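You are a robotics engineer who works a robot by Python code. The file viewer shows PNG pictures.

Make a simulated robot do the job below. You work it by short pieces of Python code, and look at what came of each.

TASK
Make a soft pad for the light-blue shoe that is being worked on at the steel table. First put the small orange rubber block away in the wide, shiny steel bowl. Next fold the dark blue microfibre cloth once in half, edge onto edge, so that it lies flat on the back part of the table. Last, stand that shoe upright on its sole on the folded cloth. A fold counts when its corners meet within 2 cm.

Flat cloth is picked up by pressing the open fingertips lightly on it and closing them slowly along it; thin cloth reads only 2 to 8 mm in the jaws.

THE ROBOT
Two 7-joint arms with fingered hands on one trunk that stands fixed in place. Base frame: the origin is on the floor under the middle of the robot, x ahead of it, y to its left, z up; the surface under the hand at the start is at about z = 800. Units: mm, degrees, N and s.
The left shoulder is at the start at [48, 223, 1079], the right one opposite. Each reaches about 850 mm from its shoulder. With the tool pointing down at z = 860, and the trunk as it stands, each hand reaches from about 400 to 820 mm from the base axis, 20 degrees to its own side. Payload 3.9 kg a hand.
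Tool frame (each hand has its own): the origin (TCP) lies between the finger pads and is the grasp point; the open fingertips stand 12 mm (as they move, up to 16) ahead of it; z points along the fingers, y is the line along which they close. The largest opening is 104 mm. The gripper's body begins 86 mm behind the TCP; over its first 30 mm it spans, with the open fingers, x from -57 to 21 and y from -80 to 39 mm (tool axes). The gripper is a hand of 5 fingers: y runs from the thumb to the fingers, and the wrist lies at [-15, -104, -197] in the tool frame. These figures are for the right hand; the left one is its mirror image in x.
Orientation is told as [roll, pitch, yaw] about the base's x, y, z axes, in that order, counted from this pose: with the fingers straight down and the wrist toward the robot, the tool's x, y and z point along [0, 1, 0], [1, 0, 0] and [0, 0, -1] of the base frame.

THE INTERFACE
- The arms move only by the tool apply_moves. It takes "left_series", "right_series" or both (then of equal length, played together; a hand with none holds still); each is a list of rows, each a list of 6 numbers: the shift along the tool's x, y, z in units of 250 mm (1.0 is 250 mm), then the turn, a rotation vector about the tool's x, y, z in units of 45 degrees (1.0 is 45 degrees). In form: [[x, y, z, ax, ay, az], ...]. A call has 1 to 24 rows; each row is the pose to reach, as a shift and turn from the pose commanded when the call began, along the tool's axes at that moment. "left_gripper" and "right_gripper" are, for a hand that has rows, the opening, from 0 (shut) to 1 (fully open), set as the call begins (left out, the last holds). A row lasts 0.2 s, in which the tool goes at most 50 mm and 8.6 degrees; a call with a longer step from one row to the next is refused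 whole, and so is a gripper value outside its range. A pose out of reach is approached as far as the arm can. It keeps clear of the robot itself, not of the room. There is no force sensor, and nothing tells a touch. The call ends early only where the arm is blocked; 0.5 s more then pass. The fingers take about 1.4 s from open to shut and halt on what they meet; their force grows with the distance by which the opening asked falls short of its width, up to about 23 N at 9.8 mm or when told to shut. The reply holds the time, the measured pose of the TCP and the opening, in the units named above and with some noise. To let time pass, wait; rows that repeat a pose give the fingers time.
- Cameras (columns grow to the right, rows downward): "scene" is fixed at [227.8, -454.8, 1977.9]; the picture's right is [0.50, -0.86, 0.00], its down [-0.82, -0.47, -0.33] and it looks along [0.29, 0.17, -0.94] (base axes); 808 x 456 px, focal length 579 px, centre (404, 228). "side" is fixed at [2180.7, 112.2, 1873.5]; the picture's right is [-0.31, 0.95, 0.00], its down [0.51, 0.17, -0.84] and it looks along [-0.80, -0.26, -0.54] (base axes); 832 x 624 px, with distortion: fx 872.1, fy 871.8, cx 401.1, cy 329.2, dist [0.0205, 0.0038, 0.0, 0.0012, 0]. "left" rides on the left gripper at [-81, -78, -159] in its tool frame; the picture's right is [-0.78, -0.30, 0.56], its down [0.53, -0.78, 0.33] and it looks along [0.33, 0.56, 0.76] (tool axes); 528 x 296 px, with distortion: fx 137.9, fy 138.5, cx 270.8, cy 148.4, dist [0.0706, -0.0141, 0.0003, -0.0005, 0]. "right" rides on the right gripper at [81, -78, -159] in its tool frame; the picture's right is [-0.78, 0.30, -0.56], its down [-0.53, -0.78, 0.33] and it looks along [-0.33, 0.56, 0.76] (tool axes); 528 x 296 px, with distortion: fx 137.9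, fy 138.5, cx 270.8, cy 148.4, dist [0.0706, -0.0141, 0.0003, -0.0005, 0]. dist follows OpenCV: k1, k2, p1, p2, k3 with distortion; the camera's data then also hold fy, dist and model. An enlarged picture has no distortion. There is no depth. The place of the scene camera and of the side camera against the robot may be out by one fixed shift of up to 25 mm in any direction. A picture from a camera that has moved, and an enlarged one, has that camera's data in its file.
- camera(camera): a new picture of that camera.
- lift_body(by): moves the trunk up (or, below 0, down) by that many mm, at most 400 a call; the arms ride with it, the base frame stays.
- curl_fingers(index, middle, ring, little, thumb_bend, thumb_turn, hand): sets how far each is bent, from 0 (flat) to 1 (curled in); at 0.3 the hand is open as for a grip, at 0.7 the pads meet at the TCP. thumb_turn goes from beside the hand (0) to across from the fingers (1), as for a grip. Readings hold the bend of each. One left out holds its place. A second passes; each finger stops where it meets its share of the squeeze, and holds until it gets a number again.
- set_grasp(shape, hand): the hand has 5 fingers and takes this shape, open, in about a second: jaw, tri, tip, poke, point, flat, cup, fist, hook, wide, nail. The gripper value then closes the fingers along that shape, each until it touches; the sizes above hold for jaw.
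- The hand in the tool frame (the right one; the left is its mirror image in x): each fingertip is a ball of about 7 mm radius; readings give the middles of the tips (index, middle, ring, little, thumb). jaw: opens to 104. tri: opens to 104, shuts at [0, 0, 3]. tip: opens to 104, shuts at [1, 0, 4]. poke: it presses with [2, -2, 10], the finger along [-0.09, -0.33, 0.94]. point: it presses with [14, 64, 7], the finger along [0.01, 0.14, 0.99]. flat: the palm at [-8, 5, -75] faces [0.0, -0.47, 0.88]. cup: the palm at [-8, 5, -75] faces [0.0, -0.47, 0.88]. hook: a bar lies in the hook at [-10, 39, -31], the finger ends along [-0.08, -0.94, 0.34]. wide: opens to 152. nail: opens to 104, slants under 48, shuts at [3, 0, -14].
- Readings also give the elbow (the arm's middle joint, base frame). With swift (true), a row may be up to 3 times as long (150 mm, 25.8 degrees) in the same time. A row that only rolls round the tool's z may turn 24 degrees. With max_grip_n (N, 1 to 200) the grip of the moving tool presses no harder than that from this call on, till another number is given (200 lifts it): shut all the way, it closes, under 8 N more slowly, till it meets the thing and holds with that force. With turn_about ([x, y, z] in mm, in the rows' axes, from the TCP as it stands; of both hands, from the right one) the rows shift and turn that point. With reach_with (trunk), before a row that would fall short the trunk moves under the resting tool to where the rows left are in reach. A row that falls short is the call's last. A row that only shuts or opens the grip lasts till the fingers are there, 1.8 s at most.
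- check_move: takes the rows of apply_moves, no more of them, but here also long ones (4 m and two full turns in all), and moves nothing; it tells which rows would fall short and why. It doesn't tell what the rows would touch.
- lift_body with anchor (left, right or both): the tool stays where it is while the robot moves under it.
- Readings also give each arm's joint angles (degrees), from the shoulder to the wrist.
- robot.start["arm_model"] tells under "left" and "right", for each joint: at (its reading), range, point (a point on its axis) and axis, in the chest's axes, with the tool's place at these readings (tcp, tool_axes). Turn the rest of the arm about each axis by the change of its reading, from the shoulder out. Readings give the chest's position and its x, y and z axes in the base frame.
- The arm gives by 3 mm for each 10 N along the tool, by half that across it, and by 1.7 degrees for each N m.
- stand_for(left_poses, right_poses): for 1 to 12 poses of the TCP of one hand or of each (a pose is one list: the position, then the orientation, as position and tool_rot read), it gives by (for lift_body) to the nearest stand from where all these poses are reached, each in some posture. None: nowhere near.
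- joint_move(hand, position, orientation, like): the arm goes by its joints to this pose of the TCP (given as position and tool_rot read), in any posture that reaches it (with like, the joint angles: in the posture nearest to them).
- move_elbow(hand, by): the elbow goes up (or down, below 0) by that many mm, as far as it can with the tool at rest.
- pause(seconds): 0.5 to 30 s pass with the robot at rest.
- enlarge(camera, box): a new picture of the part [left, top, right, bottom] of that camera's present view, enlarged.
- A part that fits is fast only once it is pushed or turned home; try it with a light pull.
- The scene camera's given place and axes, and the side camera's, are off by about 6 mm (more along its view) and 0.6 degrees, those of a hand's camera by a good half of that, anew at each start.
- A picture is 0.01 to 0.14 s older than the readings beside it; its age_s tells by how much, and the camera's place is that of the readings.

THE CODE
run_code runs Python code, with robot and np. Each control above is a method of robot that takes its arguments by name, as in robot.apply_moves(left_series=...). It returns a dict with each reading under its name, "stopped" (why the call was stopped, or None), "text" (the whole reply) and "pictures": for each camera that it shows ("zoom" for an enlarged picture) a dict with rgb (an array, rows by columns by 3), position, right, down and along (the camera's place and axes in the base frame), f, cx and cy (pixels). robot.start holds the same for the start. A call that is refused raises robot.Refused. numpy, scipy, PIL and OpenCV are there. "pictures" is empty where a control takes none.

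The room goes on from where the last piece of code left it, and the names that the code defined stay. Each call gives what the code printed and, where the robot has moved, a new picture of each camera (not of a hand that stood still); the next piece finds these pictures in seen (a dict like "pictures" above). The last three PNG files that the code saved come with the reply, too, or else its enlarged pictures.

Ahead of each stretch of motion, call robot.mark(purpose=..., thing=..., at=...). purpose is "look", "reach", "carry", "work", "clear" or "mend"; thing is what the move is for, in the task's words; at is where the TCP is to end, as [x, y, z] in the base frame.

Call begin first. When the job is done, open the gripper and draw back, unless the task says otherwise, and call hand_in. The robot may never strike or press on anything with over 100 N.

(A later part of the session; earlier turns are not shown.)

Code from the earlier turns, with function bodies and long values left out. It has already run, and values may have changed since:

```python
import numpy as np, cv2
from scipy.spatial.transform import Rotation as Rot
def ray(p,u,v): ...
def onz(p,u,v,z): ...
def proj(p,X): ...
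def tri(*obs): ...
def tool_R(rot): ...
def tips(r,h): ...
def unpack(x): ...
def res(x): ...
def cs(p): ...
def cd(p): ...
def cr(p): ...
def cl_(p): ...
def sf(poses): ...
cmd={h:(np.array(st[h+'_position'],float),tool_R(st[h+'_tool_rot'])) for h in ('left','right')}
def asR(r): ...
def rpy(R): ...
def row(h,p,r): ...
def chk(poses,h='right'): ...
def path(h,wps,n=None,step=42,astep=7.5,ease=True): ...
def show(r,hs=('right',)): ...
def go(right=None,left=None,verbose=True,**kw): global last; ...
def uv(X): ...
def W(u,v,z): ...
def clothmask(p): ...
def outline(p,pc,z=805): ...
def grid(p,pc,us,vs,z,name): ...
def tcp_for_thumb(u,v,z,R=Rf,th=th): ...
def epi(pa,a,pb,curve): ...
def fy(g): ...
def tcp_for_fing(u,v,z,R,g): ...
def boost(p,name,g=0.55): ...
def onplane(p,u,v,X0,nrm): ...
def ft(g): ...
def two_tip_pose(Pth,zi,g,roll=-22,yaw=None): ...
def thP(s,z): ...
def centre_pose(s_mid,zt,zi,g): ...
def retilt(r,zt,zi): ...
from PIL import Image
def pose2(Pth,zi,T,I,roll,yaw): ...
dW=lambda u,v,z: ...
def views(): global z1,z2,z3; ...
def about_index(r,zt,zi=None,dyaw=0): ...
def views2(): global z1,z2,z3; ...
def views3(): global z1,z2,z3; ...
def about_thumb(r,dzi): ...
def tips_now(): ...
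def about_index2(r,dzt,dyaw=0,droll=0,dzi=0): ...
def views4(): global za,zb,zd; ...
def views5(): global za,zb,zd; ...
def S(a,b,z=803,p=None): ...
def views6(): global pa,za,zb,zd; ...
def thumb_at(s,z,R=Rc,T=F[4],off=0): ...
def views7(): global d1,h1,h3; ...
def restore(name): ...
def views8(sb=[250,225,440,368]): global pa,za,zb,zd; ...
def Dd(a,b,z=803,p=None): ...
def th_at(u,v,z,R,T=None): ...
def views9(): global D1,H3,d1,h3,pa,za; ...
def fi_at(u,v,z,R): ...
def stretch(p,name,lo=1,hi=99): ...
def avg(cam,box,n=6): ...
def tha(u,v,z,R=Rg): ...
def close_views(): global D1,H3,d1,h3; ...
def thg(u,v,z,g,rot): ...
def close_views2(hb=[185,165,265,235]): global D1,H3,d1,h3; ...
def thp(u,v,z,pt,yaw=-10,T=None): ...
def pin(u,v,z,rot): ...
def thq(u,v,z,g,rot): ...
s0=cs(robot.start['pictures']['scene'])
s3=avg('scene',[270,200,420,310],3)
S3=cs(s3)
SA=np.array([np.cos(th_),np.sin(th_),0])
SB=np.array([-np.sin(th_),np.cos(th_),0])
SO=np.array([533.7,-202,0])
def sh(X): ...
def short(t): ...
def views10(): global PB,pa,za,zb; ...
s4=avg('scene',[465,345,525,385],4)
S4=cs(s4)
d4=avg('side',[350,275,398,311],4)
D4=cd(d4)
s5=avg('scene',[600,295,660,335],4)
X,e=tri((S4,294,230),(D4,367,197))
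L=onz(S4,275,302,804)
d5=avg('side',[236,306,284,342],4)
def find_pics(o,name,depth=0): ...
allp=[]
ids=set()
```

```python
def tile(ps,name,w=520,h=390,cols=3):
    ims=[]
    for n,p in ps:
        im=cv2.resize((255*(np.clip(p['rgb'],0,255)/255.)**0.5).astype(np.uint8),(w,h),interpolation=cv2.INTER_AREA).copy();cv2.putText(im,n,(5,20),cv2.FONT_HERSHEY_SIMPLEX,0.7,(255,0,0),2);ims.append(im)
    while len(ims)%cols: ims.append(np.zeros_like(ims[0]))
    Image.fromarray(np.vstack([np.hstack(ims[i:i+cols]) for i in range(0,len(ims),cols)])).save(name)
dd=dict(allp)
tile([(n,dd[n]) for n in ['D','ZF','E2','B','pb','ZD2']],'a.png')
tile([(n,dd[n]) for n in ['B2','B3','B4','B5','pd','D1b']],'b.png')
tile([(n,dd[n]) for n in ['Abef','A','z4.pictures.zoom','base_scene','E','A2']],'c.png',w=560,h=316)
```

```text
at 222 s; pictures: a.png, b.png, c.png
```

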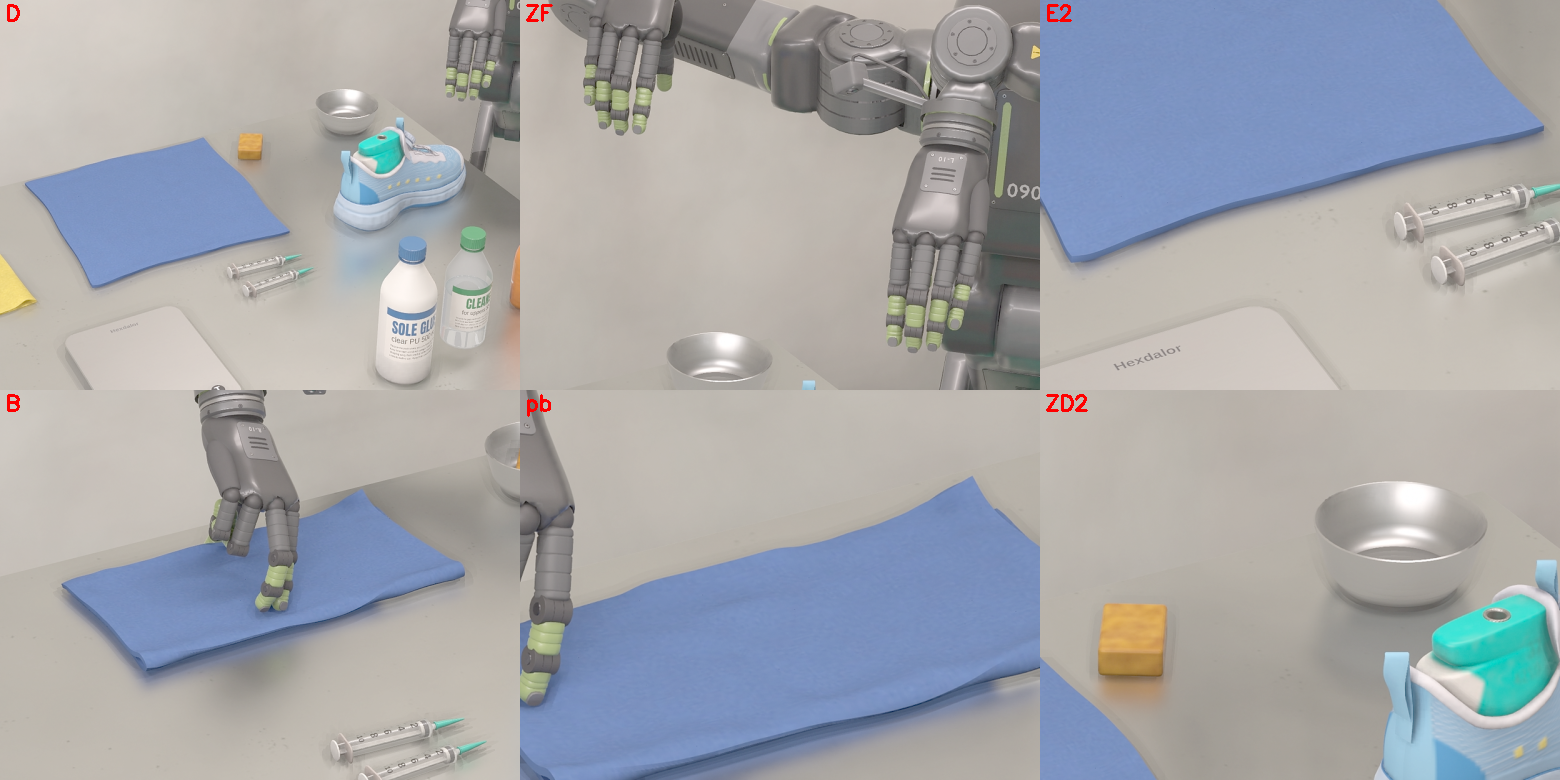

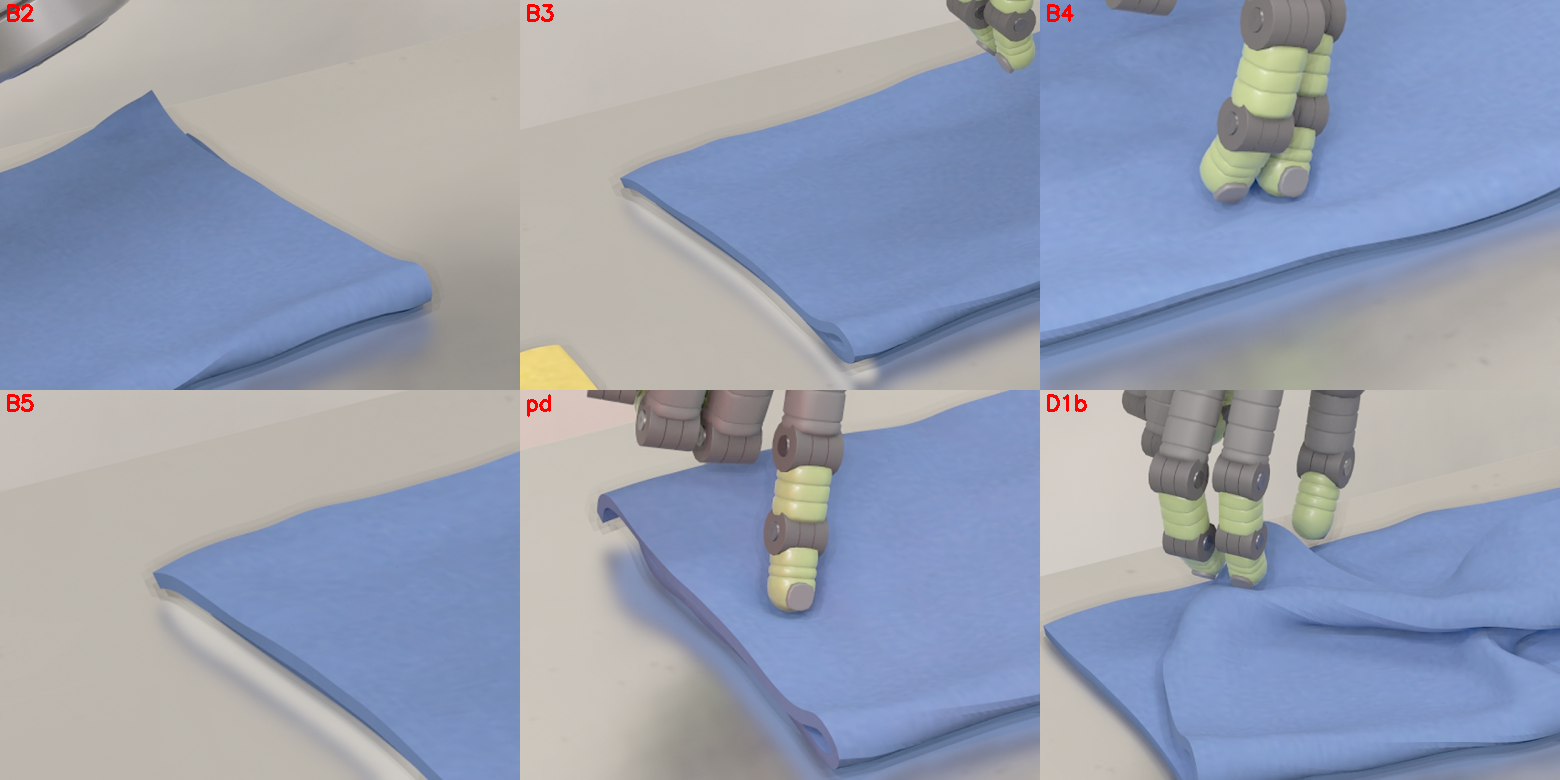

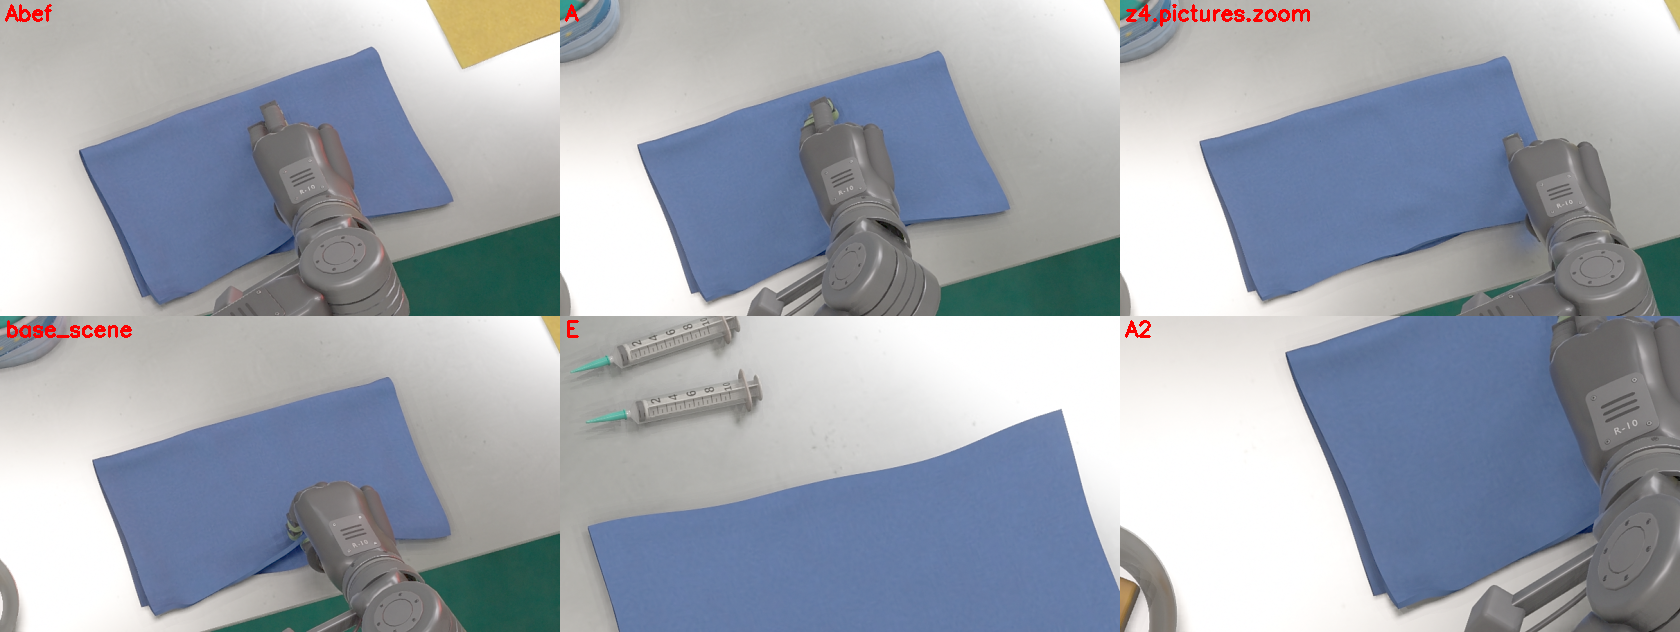

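```python
p0,R0=cmd['right']
Rs_=tool_R([-15,0,57])
G=SO-35*SA-3*SB+np.array([0,0,883.])
Gpre=G+np.array([0,0,108.])-12*SA
ps=[(p0+[0,0,13],R0)]
wps=[(p0+[-3,8,42],tool_R([-1,-0.4,-5])),(np.array([618,-530,930.]),tool_R([-6,0,14])),(np.array([555,-360,1003.]),tool_R([-12,0,40])),(np.array([503,-215,1005.]),tool_R([-15,0,55])),(Gpre,Rs_)]
sv=cmd['right'];cmd['right']=ps[0];ps+=path('right',wps,step=42);cmd['right']=sv
t=chk(ps+[(G,Rs_)]);print(len(ps),t[:60]);assert t.startswith('every')
robot.mark(purpose='reach',thing='light-blue shoe',at=[float(x) for x in G])
r=go(right=ps)
r=robot.set_grasp(shape='jaw',hand='right');last=r;show(r,['right']);F=np.array(r['right_fingertips']);print(F);print(sh(tips(r,'right')))
views10()
```

```text
14 every row is in reach
right fingertips at the last pose, as 
t 226.3 stopped None
right pos [493.5, -182.4, 993.9] rot [-14.8, -0.2, 56.6] w 82.0 | cmd [ 492.65 -178.92  991.  ] [-15.   0.  57.]
  bend [0.38, 0.38, 0.95, 0.96, 0.38, 0.98] joints [124.1, 54.6, -66.0, 112.3, 98.3, -84.2, 1.5] elbow [286.5, -477.9, 1032.6]
t 227.2 stopped None
right pos [493.9, -180.4, 992.7] rot [-14.8, -0.1, 56.6] w 102.9 | cmd [ 492.65 -178.92  991.  ] [-15.   0.  57.]
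  bend [0.3, 0.3, 0.37, 0.41, 0.3, 0.97] joints [124.1, 54.4, -66.1, 112.2, 98.2, -84.2, 1.5] elbow [286.5, -477.9, 1032.6]
[[  6.4  57.1   3.2]
 [-10.3  59.1   4.3]
 [-27.6  50.3   2.2]
 [-43.7  47.9 -14.8]
 [  0.1 -59.4   2. ]]
[[ -50.   54.  988.]
 [ -34.   55.  991.]
 [ -18.   47.  998.]
 [  -6.   44. 1018.]
 [ -45.  -63.  991.]]
at 227 s; pictures: scene, right, side, a.png, b.png
```

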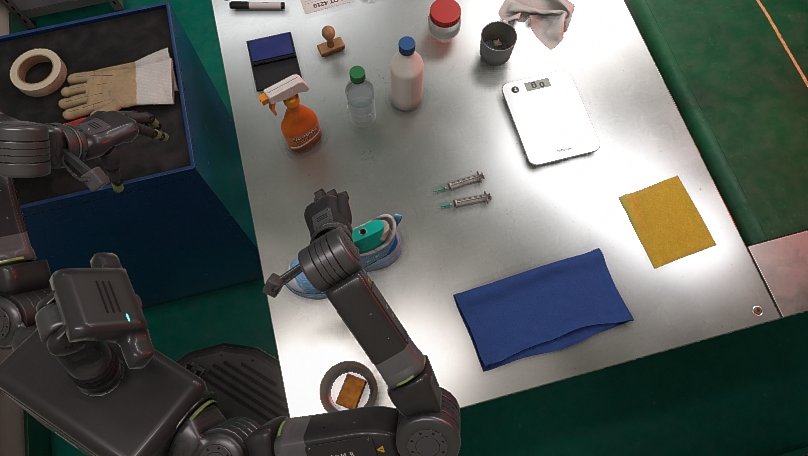

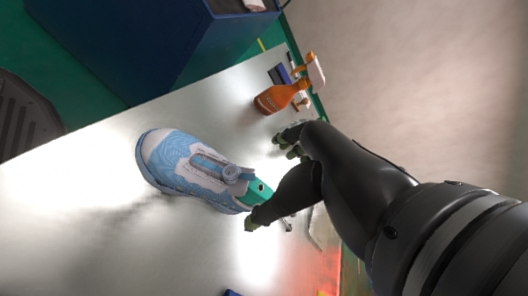

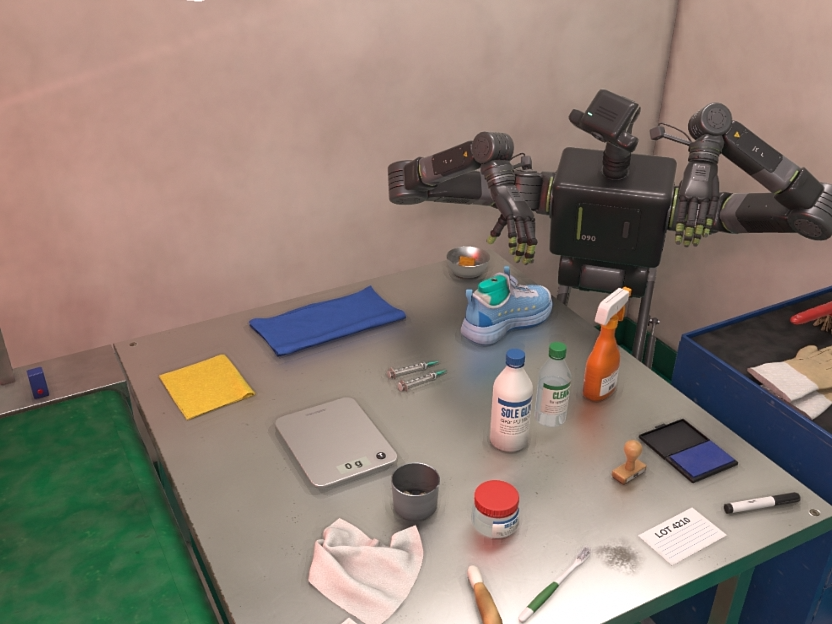

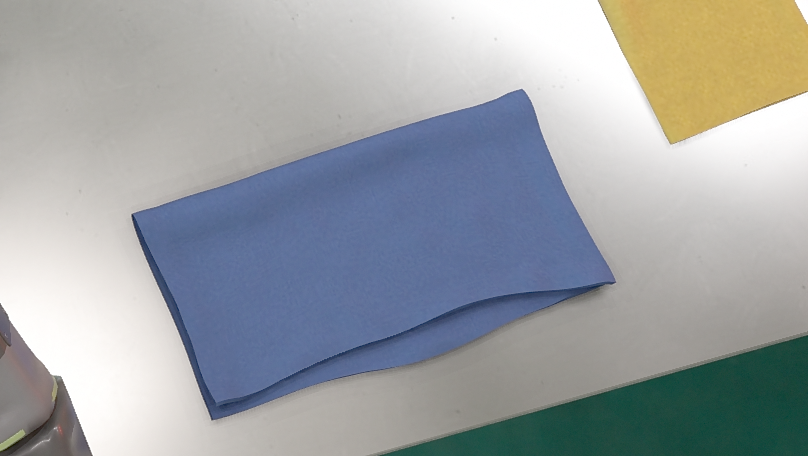

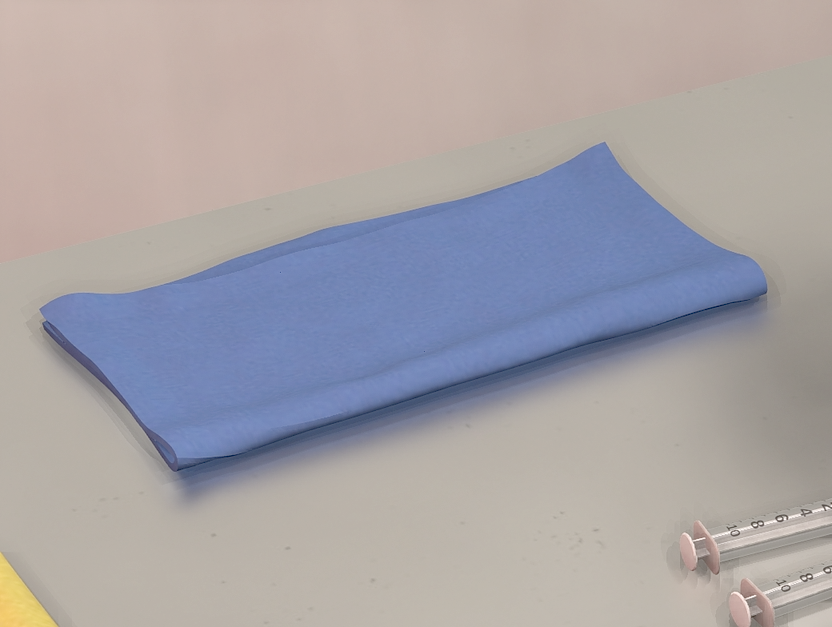

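```python
d4=avg('side',[335,270,399,318],8);D4=cd(d4)
s4=avg('scene',[465,345,555,405],8);S4=cs(s4)
def hp(p,s=6,k=9):
    g=p['rgb'].astype(float).mean(2);g=cv2.GaussianBlur(g,(0,0),1.5);b=cv2.GaussianBlur(g,(0,0),14)
    o=np.clip(128+k*(g-b),0,255).astype(np.uint8);return cv2.cvtColor(o,cv2.COLOR_GRAY2RGB)
o1=hp(d4,k=12);o2=hp(s4,k=12)
Image.fromarray(o1).save('a.png');Image.fromarray(o2).save('b.png');boost(s4,'c.png',0.7)
```

```text
at 227 s; pictures: a.png, b.png, c.png
```

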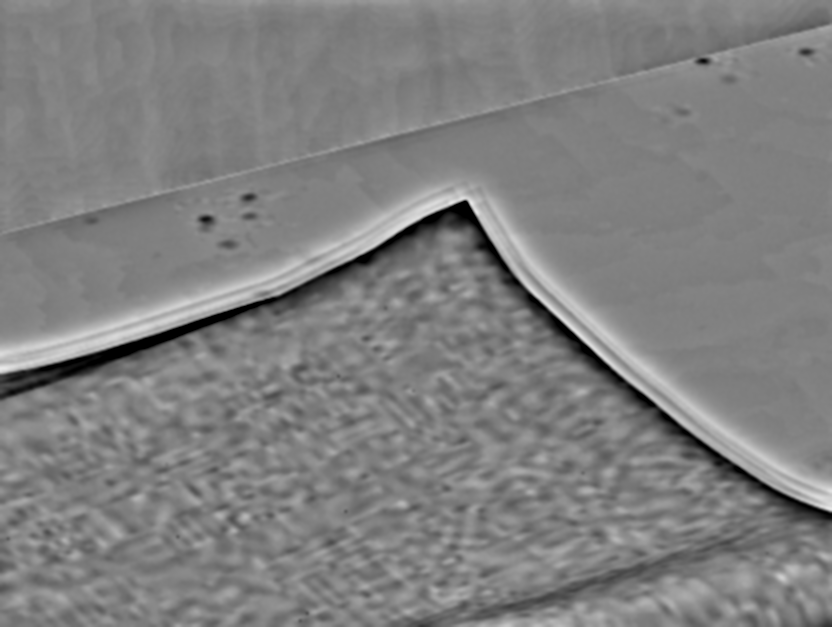

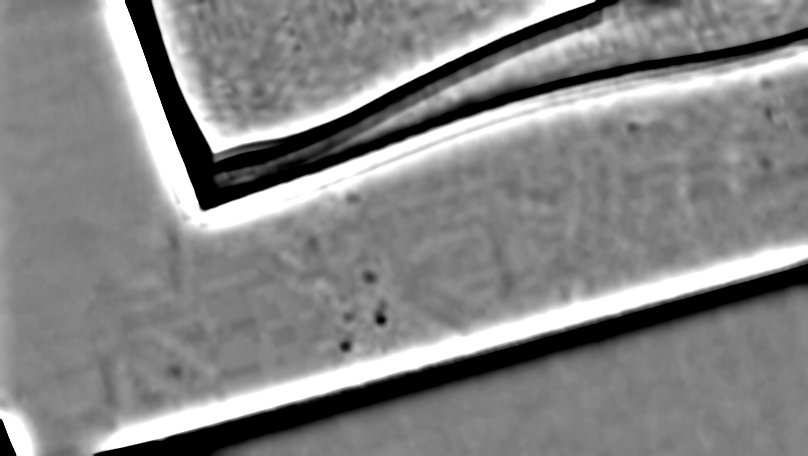

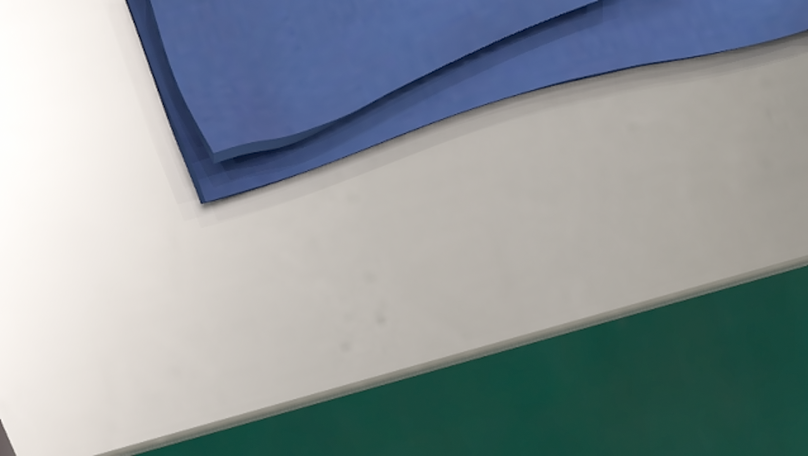

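```python
zs=[]
for a,b in [((381,319),(206,219)),((345,346),(249,197)),((369,277),(227,244)),((348,316),(250,216))]:
    X,e=tri((S4,*a),(D4,*b));zs.append(X[2]);print(uv(X).round(1),np.round(e,2))
zt=np.mean(zs)
X,e=tri((S4,214,153),(D4,466,199));print('tip upper',uv(X).round(1),np.round(e,2),'above table',X[2]-zt)
Xl=onz(S4,214,163,X[2]-3.0);mid=(X+Xl)/2
L=onz(S4,202,203,zt+3.6);L[2]=zt+1.8
print(uv(mid).round(1),uv(L).round(1),'3D',np.linalg.norm(mid-L).round(1),'plan',np.linalg.norm((mid-L)[:2]).round(1))
```

```text
[[ 52.9  -4.4 799.8]] [0.24 0.24]
[[ 41.9  -8.5 799.7]] [0.18 0.18]
[[ 53.3   6.4 799.8]] [0.13 0.13]
[[ 44.9  -1.5 799.8]] [0.22 0.22]
tip upper [[ 20.4  44.9 820.5]] [0.1 0.1] above table 20.70530046228157
[[ 20.3  43.8 819. ]] [[ 16.4  34.8 801.6]] 3D 20.0 plan 9.8
at 227 s; pictures: none, as the robot has not moved
```

```python
zq=cd(robot.enlarge(camera='side', box=[265,245,445,380])['pictures']['zoom'])
for z in (812,814,816,818,820): print(z,uv(onz(zq,627,128,z)).round(1),uv(onz(zq,613,122,z)).round(1))
for nm,(a,b) in dict(tn=(440,238),tf=(582,204),lf=(636,348),ln=(481,391)).items(): print(nm,uv(onz(s0,a,b,804)).round(0))
for roll in (10,0,-10):
    seq=[(G,tool_R([roll,0,57])),(G+[0,0,50],tool_R([roll,0,57])),(W(-30,220,935),tool_R([roll,0,-10])),(W(100,120,935),tool_R([roll,0,-75])),(W(122,106,925),tool_R([roll,0,-114])),(W(122,106,890),tool_R([roll,0,-114]))]
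    print(roll,chk(seq).split('\n')[0][:420])
```

```text
812 [[-81.6   6.3 812. ]] [[-77.9  -3.4 812. ]]
814 [[-80.    9.5 814. ]] [[-76.3  -0.1 814. ]]
816 [[-78.3  12.8 816. ]] [[-74.6   3.2 816. ]]
818 [[-76.7  16.1 818. ]] [[-73.    6.5 818. ]]
820 [[-75.   19.3 820. ]] [[-71.3   9.7 820. ]]
tn [[  9. 325. 804.]]
tf [[330. 323. 804.]]
lf [[326.   3. 804.]]
ln [[  1.   1. 804.]]
10 every row is in reach
0 every row is in reach
-10 every row is in reach
at 227 s; pictures: scene, side, 926_zoom.png
```

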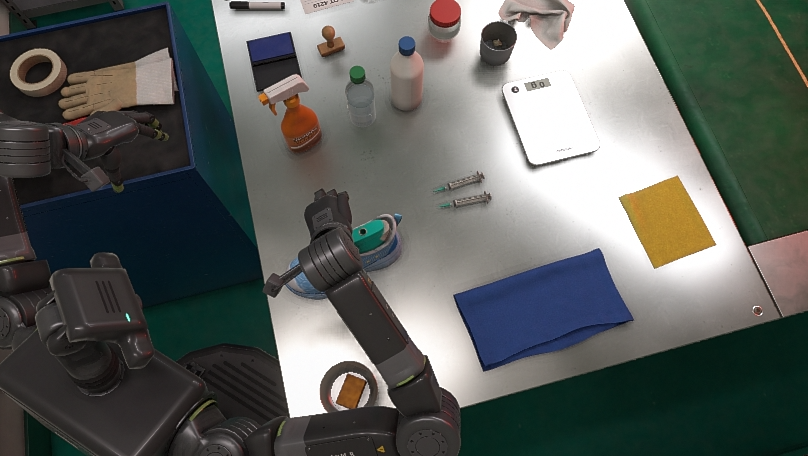

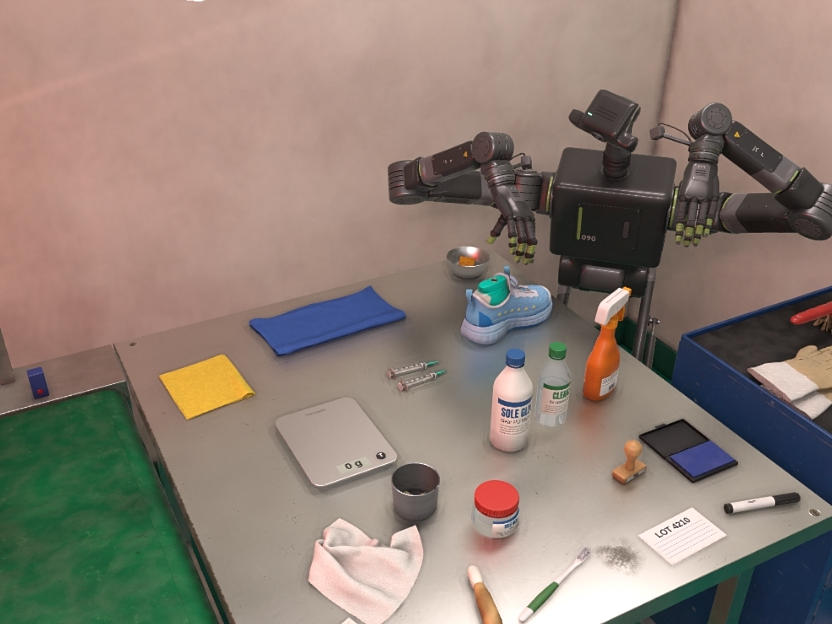

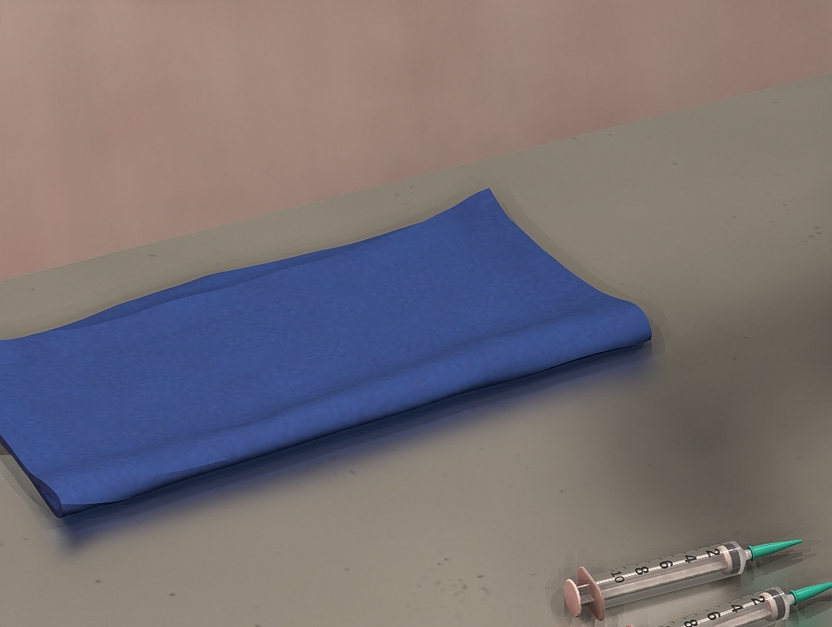

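```python
h5=avg('right',[125,110,315,240],3);H5=cr(h5)
im=(255*(h5['rgb']/255.)**0.7).astype(np.uint8);im=cv2.resize(im,None,fx=2,fy=2,interpolation=cv2.INTER_CUBIC)
def SP(s,t,z): return SO+s*SA+t*SB+np.array([0,0,z])
for X in [SP(0,0,934.5),SP(-61,2,915),SP(-36,1,956),SP(-182,16,806),SP(-101,-54,806),SP(-45,-39,806),SP(-106,53,802),SP(-24,-27,923)]+list(tips(last,'right')[[0,4]]):
    x,y=proj(H5,X)[0]*2+0.5;cv2.circle(im,(int(x),int(y)),3,(255,0,0),-1)
Image.fromarray(im).save('a.png')
d3=avg('side',[445,215,590,355],2);D3=cd(d3);boost(d3,'b.png',0.8)
print({k:[(j['range']) for j in v['joints']] if isinstance(v,dict) and 'joints' in v else list(v.keys()) for k,v in robot.start['arm_model'].items() if k=='right'})
```

```text
{'right': ['at', 'range', 'point', 'axis', 'slides', 'tcp', 'tool_axes']}
at 227 s; pictures: a.png, b.png
```

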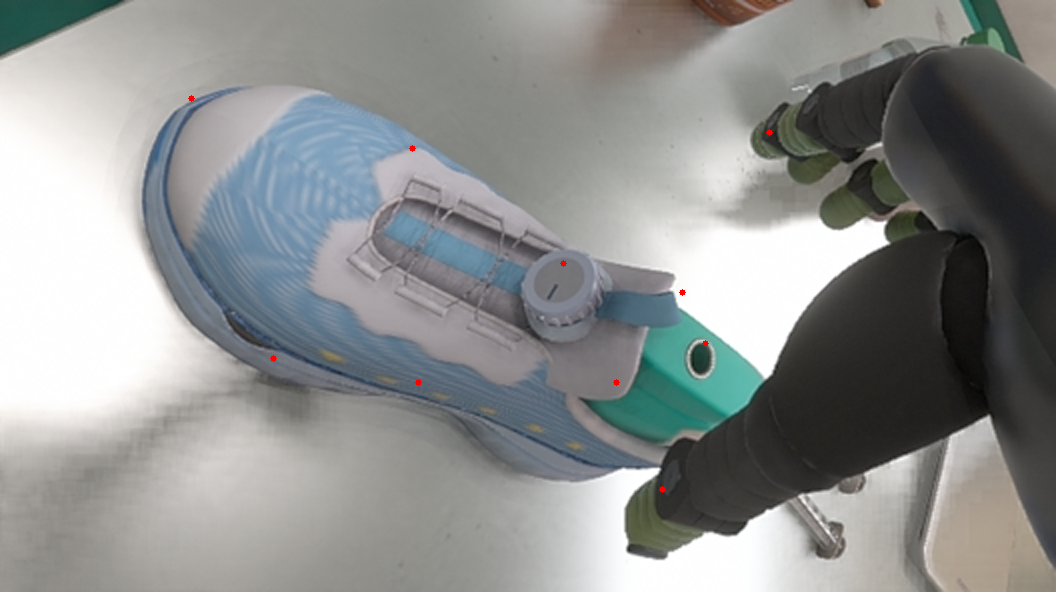

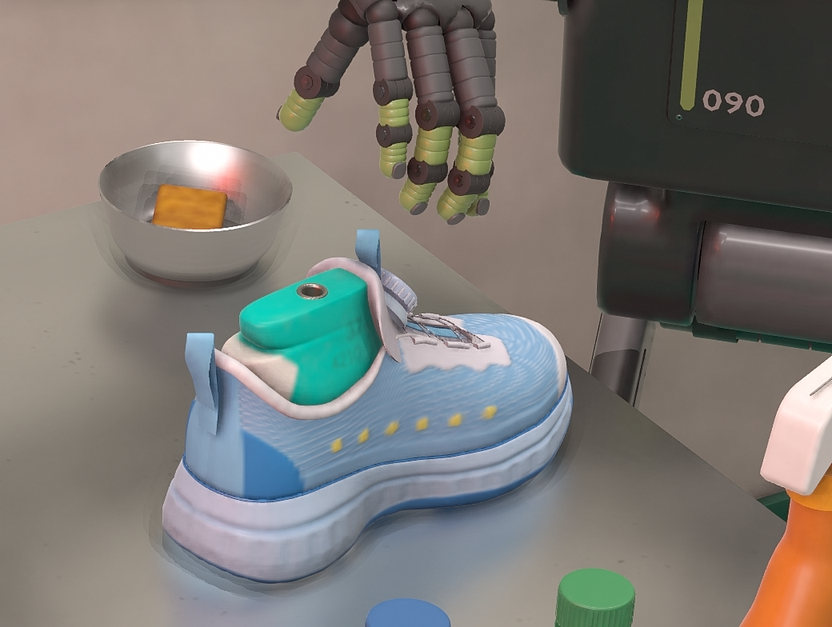

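```python
AM=robot.start['arm_model']['right'];print(AM['range'],AM['at'],AM['slides'])
print([k for k in last.keys()])
print(last.get('chest_position'),last.get('chest_axes'))
```

```text
[[-66.0, 170.0], [-23.0, 147.0], [-147.0, 147.0], [2.0, 144.0], [-164.0, 164.0], [-115.0, 115.0], [-172.0, 172.0]] [85.94, 108.44, -25.97, 127.08, 111.08, -94.77, 27.5] [False, False, False, False, False, False, False]
['stopped', 'text', 'time', 'left_position', 'left_tool_rot', 'left_gripper_width', 'left_shape', 'left_bend', 'left_fingertips', 'left_joint angles', 'left_elbow', 'right_position', 'right_tool_rot', 'right_gripper_width', 'right_shape', 'right_bend', 'right_fingertips', 'right_joint angles', 'right_elbow', 'trunk travel left (down, up)', 'chest position', 'chest axes', 'pictures']
None None
at 227 s; pictures: none, as the robot has not moved
```

```python
CP=np.array(last['chest position'],float);CA=np.array(last['chest axes'],float);print(CP,CA)
PT=np.array(AM['point'],float);AX=np.array(AM['axis'],float);Q0=np.array(AM['at'],float);RG=np.array(AM['range'],float)
def fk(q):
    R=np.eye(3);t=np.zeros(3);pts=[]
    for i in range(7):
        pts.append(R@PT[i]+t)
        Ri=Rot.from_rotvec(AX[i]/np.linalg.norm(AX[i])*np.radians(q[i]-Q0[i])).as_matrix()
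        t=R@(PT[i]-Ri@PT[i])+t;R=R@Ri
    p=R@np.array(AM['tcp'],float)+t;Rt=R@np.array(AM['tool_axes'],float).T
    return CP+CA.T@p,CA.T@Rt,CP+np.array(pts)@CA
q=np.array(last['right_joint angles'],float);p,Rt,pts=fk(q);print(p.round(1),rpy(Rt),pts.round(0),last['right_elbow'])
def ik(q,p,R):
    q=q.copy()
    for it in range(60):
        p1,R1,_=fk(q);e=np.r_[(p-p1)/200,Rot.from_matrix(R@R1.T).as_rotvec()]
        if np.linalg.norm(e)<1e-4: break
        J=np.zeros((6,7))
        for i in range(7):
            dq=q.copy();dq[i]+=0.01;p2,R2,_=fk(dq);J[:,i]=np.r_[(p2-p1)/200,Rot.from_matrix(R2@R1.T).as_rotvec()]/np.radians(0.01)
        q=np.clip(q+np.degrees(J.T@np.linalg.solve(J@J.T+1e-3*np.eye(6),e)),RG[:,0],RG[:,1])
    return q,np.linalg.norm(e)
G=SP(-14,-3,872);Rg2=tool_R([7,0,57])
sv=cmd['right']
seq=path('right',[(SP(-25,-3,950),tool_R([-3,0,57])),(SP(-14,-3,905),Rg2),(G,Rg2)],step=25)
cmd['right']=(G,Rg2)
seq+=path('right',[(G+[0,0,40],Rg2),(W(-90,270,930),tool_R([7,0,15])),(W(30,165,932),tool_R([7,0,-55])),(W(103,102,922),tool_R([7,0,-112])),(W(108,100,905),tool_R([7,0,-119]))],step=40)
cmd['right']=sv
for p,R in seq:
    q,e=ik(q,p,R);pts=fk(q)[2];print(p.round(0),np.round(rpy(R)),q.round(0),'elbow',pts[3].round(0),round(e,3))
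```

```text
[ 56.9   1.  974.4] [[ 0.96  0.   -0.29]
 [ 0.    1.    0.  ]
 [ 0.29 -0.    0.96]]
[ 493.9 -176.5  994.5] [-14.87   0.01  56.64] [[  95. -150.  964.]
 [  95. -220.  964.]
 [ 150. -299.  981.]
 [ 289. -475. 1032.]
 [ 337. -409. 1088.]
 [ 406. -244. 1189.]
 [ 434. -222. 1147.]] [286.5, -477.9, 1032.6]
[ 499. -183.  979.] [-11.   0.  57.] [121.  56. -66. 111. 100. -83.  -1.] elbow [ 286. -480. 1021.] 0.0
[ 510. -190.  955.] [-4.  0. 57.] [117.  57. -67. 107. 104. -81.  -4.] elbow [ 285. -483. 1006.] 0.0
[ 517. -195.  929.] [ 2.  0. 57.] [113.  57. -68. 103. 107. -79.  -7.] elbow [ 285. -486.  992.] 0.0
[ 520. -197.  902.] [ 7.  0. 57.] [109.  58. -68. 101. 109. -77.  -9.] elbow [ 284. -487.  978.] 0.0
[ 520. -197.  882.] [ 7.  0. 57.] [107.  59. -69. 103. 108. -75. -10.] elbow [ 280. -490.  971.] 0.0
[ 520. -197.  872.] [ 7.  0. 57.] [106.  59. -70. 103. 108. -74. -10.] elbow [ 278. -492.  967.] 0.0
[ 520. -197.  898.] [ 7.  0. 57.] [109.  58. -69. 102. 109. -77.  -9.] elbow [ 283. -488.  977.] 0.0
[ 521. -199.  916.] [ 7.  0. 53.] [111.  58. -68. 102. 108. -78.  -4.] elbow [ 282. -488.  985.] 0.0
[ 522. -209.  921.] [ 7. -0. 45.] [113.  60. -69. 104. 105. -77.   4.] elbow [ 271. -495.  988.] 0.0
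[ 524. -227.  925.] [ 7.  0. 37.] [114.  63. -69. 105. 102. -77.  11.] elbow [ 259. -503.  991.] 0.0
[ 526. -249.  928.] [ 7.  0. 30.] [115.  66. -70. 106.  98. -77.  17.] elbow [ 245. -510.  991.] 0.0
[ 529. -271.  929.] [ 7.  0. 22.] [116.  68. -70. 107.  95. -78.  22.] elbow [ 233. -516.  992.] 0.0
[ 530. -290.  930.] [ 7.  0. 14.] [116.  70. -71. 108.  91. -79.  29.] elbow [ 223. -520.  992.] 0.0
[ 532. -308.  930.] [7. 0. 6.] [117.  71. -72. 109.  88. -81.  35.] elbow [ 215. -523.  992.] 0.0
[ 533. -326.  931.] [ 7.  0. -2.] [118.  72. -72. 110.  84. -83.  42.] elbow [ 209. -526.  992.] 0.0
[ 534. -345.  931.] [ 7.  0. -9.] [119.  73. -73. 110.  80. -85.  48.] elbow [ 205. -527.  993.] 0.0
[ 535. -363.  931.] [  7.   0. -17.] [119.  74. -73. 110.  77. -88.  54.] elbow [ 202. -528.  993.] 0.0
[ 536. -382.  932.] [  7.   0. -25.] [120.  74. -74. 109.  74. -91.  59.] elbow [ 201. -529.  993.] 0.0
[ 537. -400.  932.] [  7.   0. -33.] [120.  74. -74. 108.  71. -94.  65.] elbow [ 202. -528.  994.] 0.0
[ 538. -417.  932.] [  7.  -0. -40.] [120.  73. -75. 107.  68. -97.  70.] elbow [ 204. -528.  995.] 0.0
[ 539. -434.  932.] [  7.   0. -48.] [ 120.   73.  -76.  105.   65. -101.   75.] elbow [ 208. -526.  996.] 0.0
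[ 540. -449.  932.] [  7.   0. -56.] [ 121.   71.  -76.  103.   63. -104.   80.] elbow [ 213. -524.  997.] 0.0
[ 541. -464.  932.] [  7.   0. -64.] [ 121.   70.  -77.  101.   60. -108.   85.] elbow [ 219. -521.  999.] 0.0
[ 541. -480.  931.] [  7.  -0. -72.] [ 121.   69.  -78.   98.   58. -111.   89.] elbow [ 225. -518. 1000.] 0.0
[ 542. -495.  931.] [  7.   0. -79.] [ 121.   68.  -79.   94.   56. -114.   93.] elbow [ 233. -515. 1002.] 0.0
[ 543. -509.  929.] [  7.   0. -87.] [ 124.   66.  -84.   90.   57. -115.   99.] elbow [ 238. -511. 1011.] 0.004
[ 544. -522.  928.] [  7.   0. -95.] [ 130.   65.  -94.   86.   59. -115.  105.] elbow [ 241. -507. 1026.] 0.005
[ 544. -533.  925.] [   7.    0. -103.] [ 135.   62. -102.   81.   63. -115.  111.] elbow [ 247. -500. 1040.] 0.003
[ 546. -542.  923.] [   7.    0. -110.] [ 138.   59. -109.   76.   66. -115.  116.] elbow [ 256. -491. 1054.] 0.002
[ 547. -547.  913.] [   7.    0. -116.] [ 138.   57. -113.   73.   69. -115.  121.] elbow [ 264. -485. 1057.] 0.0
[ 548. -548.  905.] [   7.    0. -119.] [ 137.   57. -113.   71.   70. -115.  124.] elbow [ 268. -483. 1055.] 0.0
at 227 s; pictures: none, as the robot has not moved
```

```python
G=SP(-16,-3,874);Rg2=tool_R([10,0,57])
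ps=path('right',[(SP(-26,-3,952),tool_R([-1,0,57])),(SP(-16,-3,908),Rg2),(G,Rg2)],step=24)
t=chk(ps+[(G+[0,0,45],Rg2),(W(-30,220,935),tool_R([10,0,-10])),(W(90,120,930),tool_R([10,0,-85])),(W(110,100,915),tool_R([10,0,-119])),(W(110,100,880),tool_R([10,0,-119])),(W(105,100,1000),tool_R([10,0,-119]))]);print(len(ps),t[:160]);assert t.startswith('every')
robot.mark(purpose='reach',thing='light-blue shoe',at=[float(x) for x in G])
r=go(right=ps,right_gripper=1.0,max_grip_n=200);print(sh(tips(r,'right')))
def shoe_views():
    global d3,D3,h5,H5,s3,S3
    d3=avg('side',[445,235,590,355],2);D3=cd(d3);boost(d3,'a.png',0.8)
    h5=avg('right',[125,70,345,240],2);H5=cr(h5);im=(255*(h5['rgb']/255.)**0.7).astype(np.uint8);Image.fromarray(cv2.resize(im,None,fx=1.8,fy=1.8,interpolation=cv2.INTER_CUBIC)).save('b.png')
shoe_views()
```

```text
6 every row is in reach
right fingertips at the last pose, as now bent (base frame): [[524.0, -601.0, 998.0], [509.0, -593.0, 994.0], [499.0, -578.0, 994.0], [483
t 229.0 stopped None
right pos [520.7, -196.1, 877.3] rot [10.0, -0.2, 57.1] w 103.6 | cmd [ 518.65 -195.8   874.  ] [10.  0. 57.]
  bend [0.3, 0.3, 0.3, 0.32, 0.3, 0.97] joints [104.7, 58.0, -68.4, 100.8, 109.6, -75.1, -10.0] elbow [280.5, -491.0, 964.9]
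[[-21.  55. 875.]
 [ -5.  57. 871.]
 [ 13.  58. 873.]
 [ 31.  53. 888.]
 [-14. -62. 875.]]
at 229 s; pictures: scene, right, side, a.png, b.png
```

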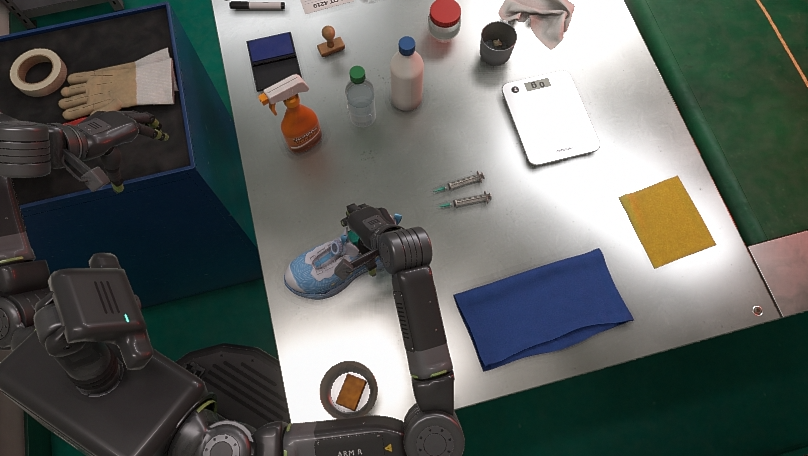

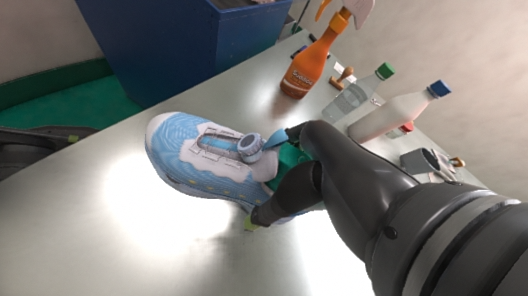

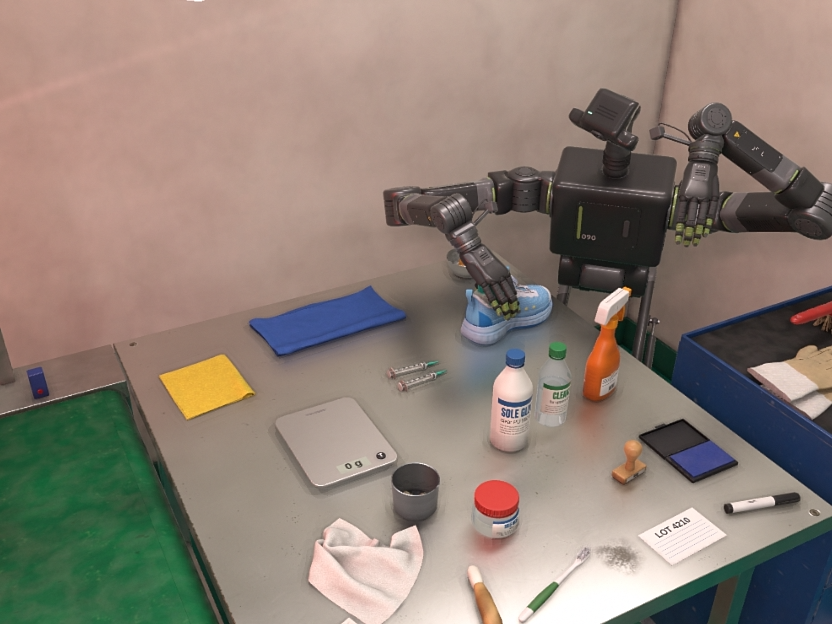

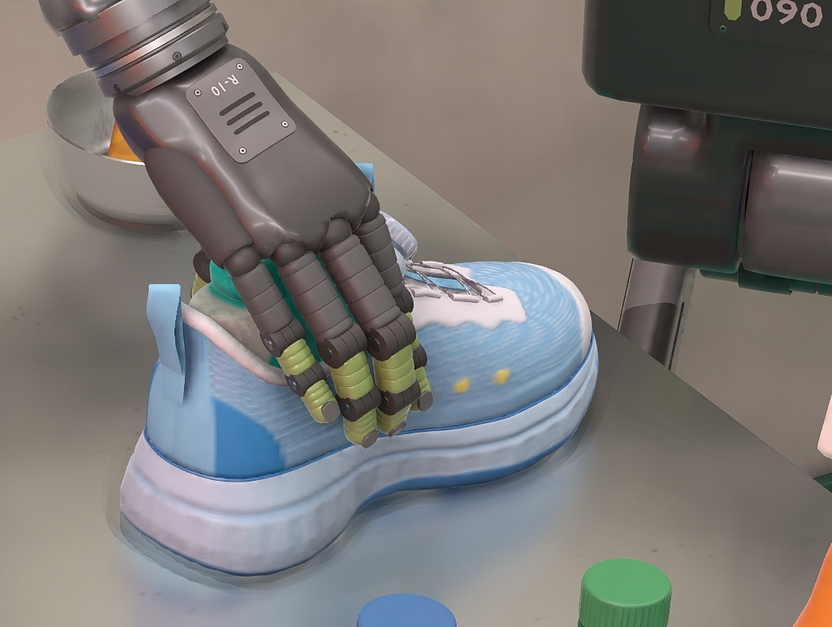

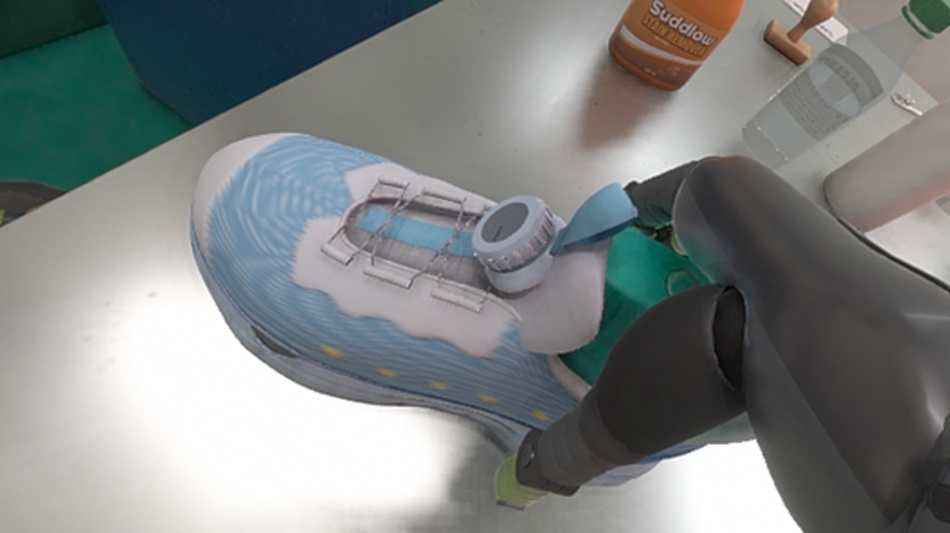

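```python
r=go(right=[cmd['right']],right_gripper=0.0);print(sh(tips(r,'right')));print(r['right_fingertips'])
shoe_views()
```

```text
t 231.9 stopped None
right pos [521.5, -196.6, 876.2] rot [10.1, -0.1, 57.2] w 57.8 | cmd [ 518.65 -195.8   874.  ] [10.  0. 57.]
  bend [0.46, 0.45, 0.44, 0.44, 0.5, 1.0] joints [104.8, 58.0, -68.3, 100.8, 109.6, -75.3, -10.1] elbow [280.5, -491.0, 964.9]
[[-20.  36. 873.]
 [ -3.  37. 871.]
 [ 14.  38. 871.]
 [ 31.  40. 880.]
 [-14. -38. 873.]]
[[6.0, 38.2, 3.9], [-10.7, 39.1, 3.8], [-27.5, 40.2, 0.0], [-42.9, 41.8, -11.8], [0.1, -35.8, 3.2]]
at 232 s; pictures: scene, right, side, a.png, b.png
```

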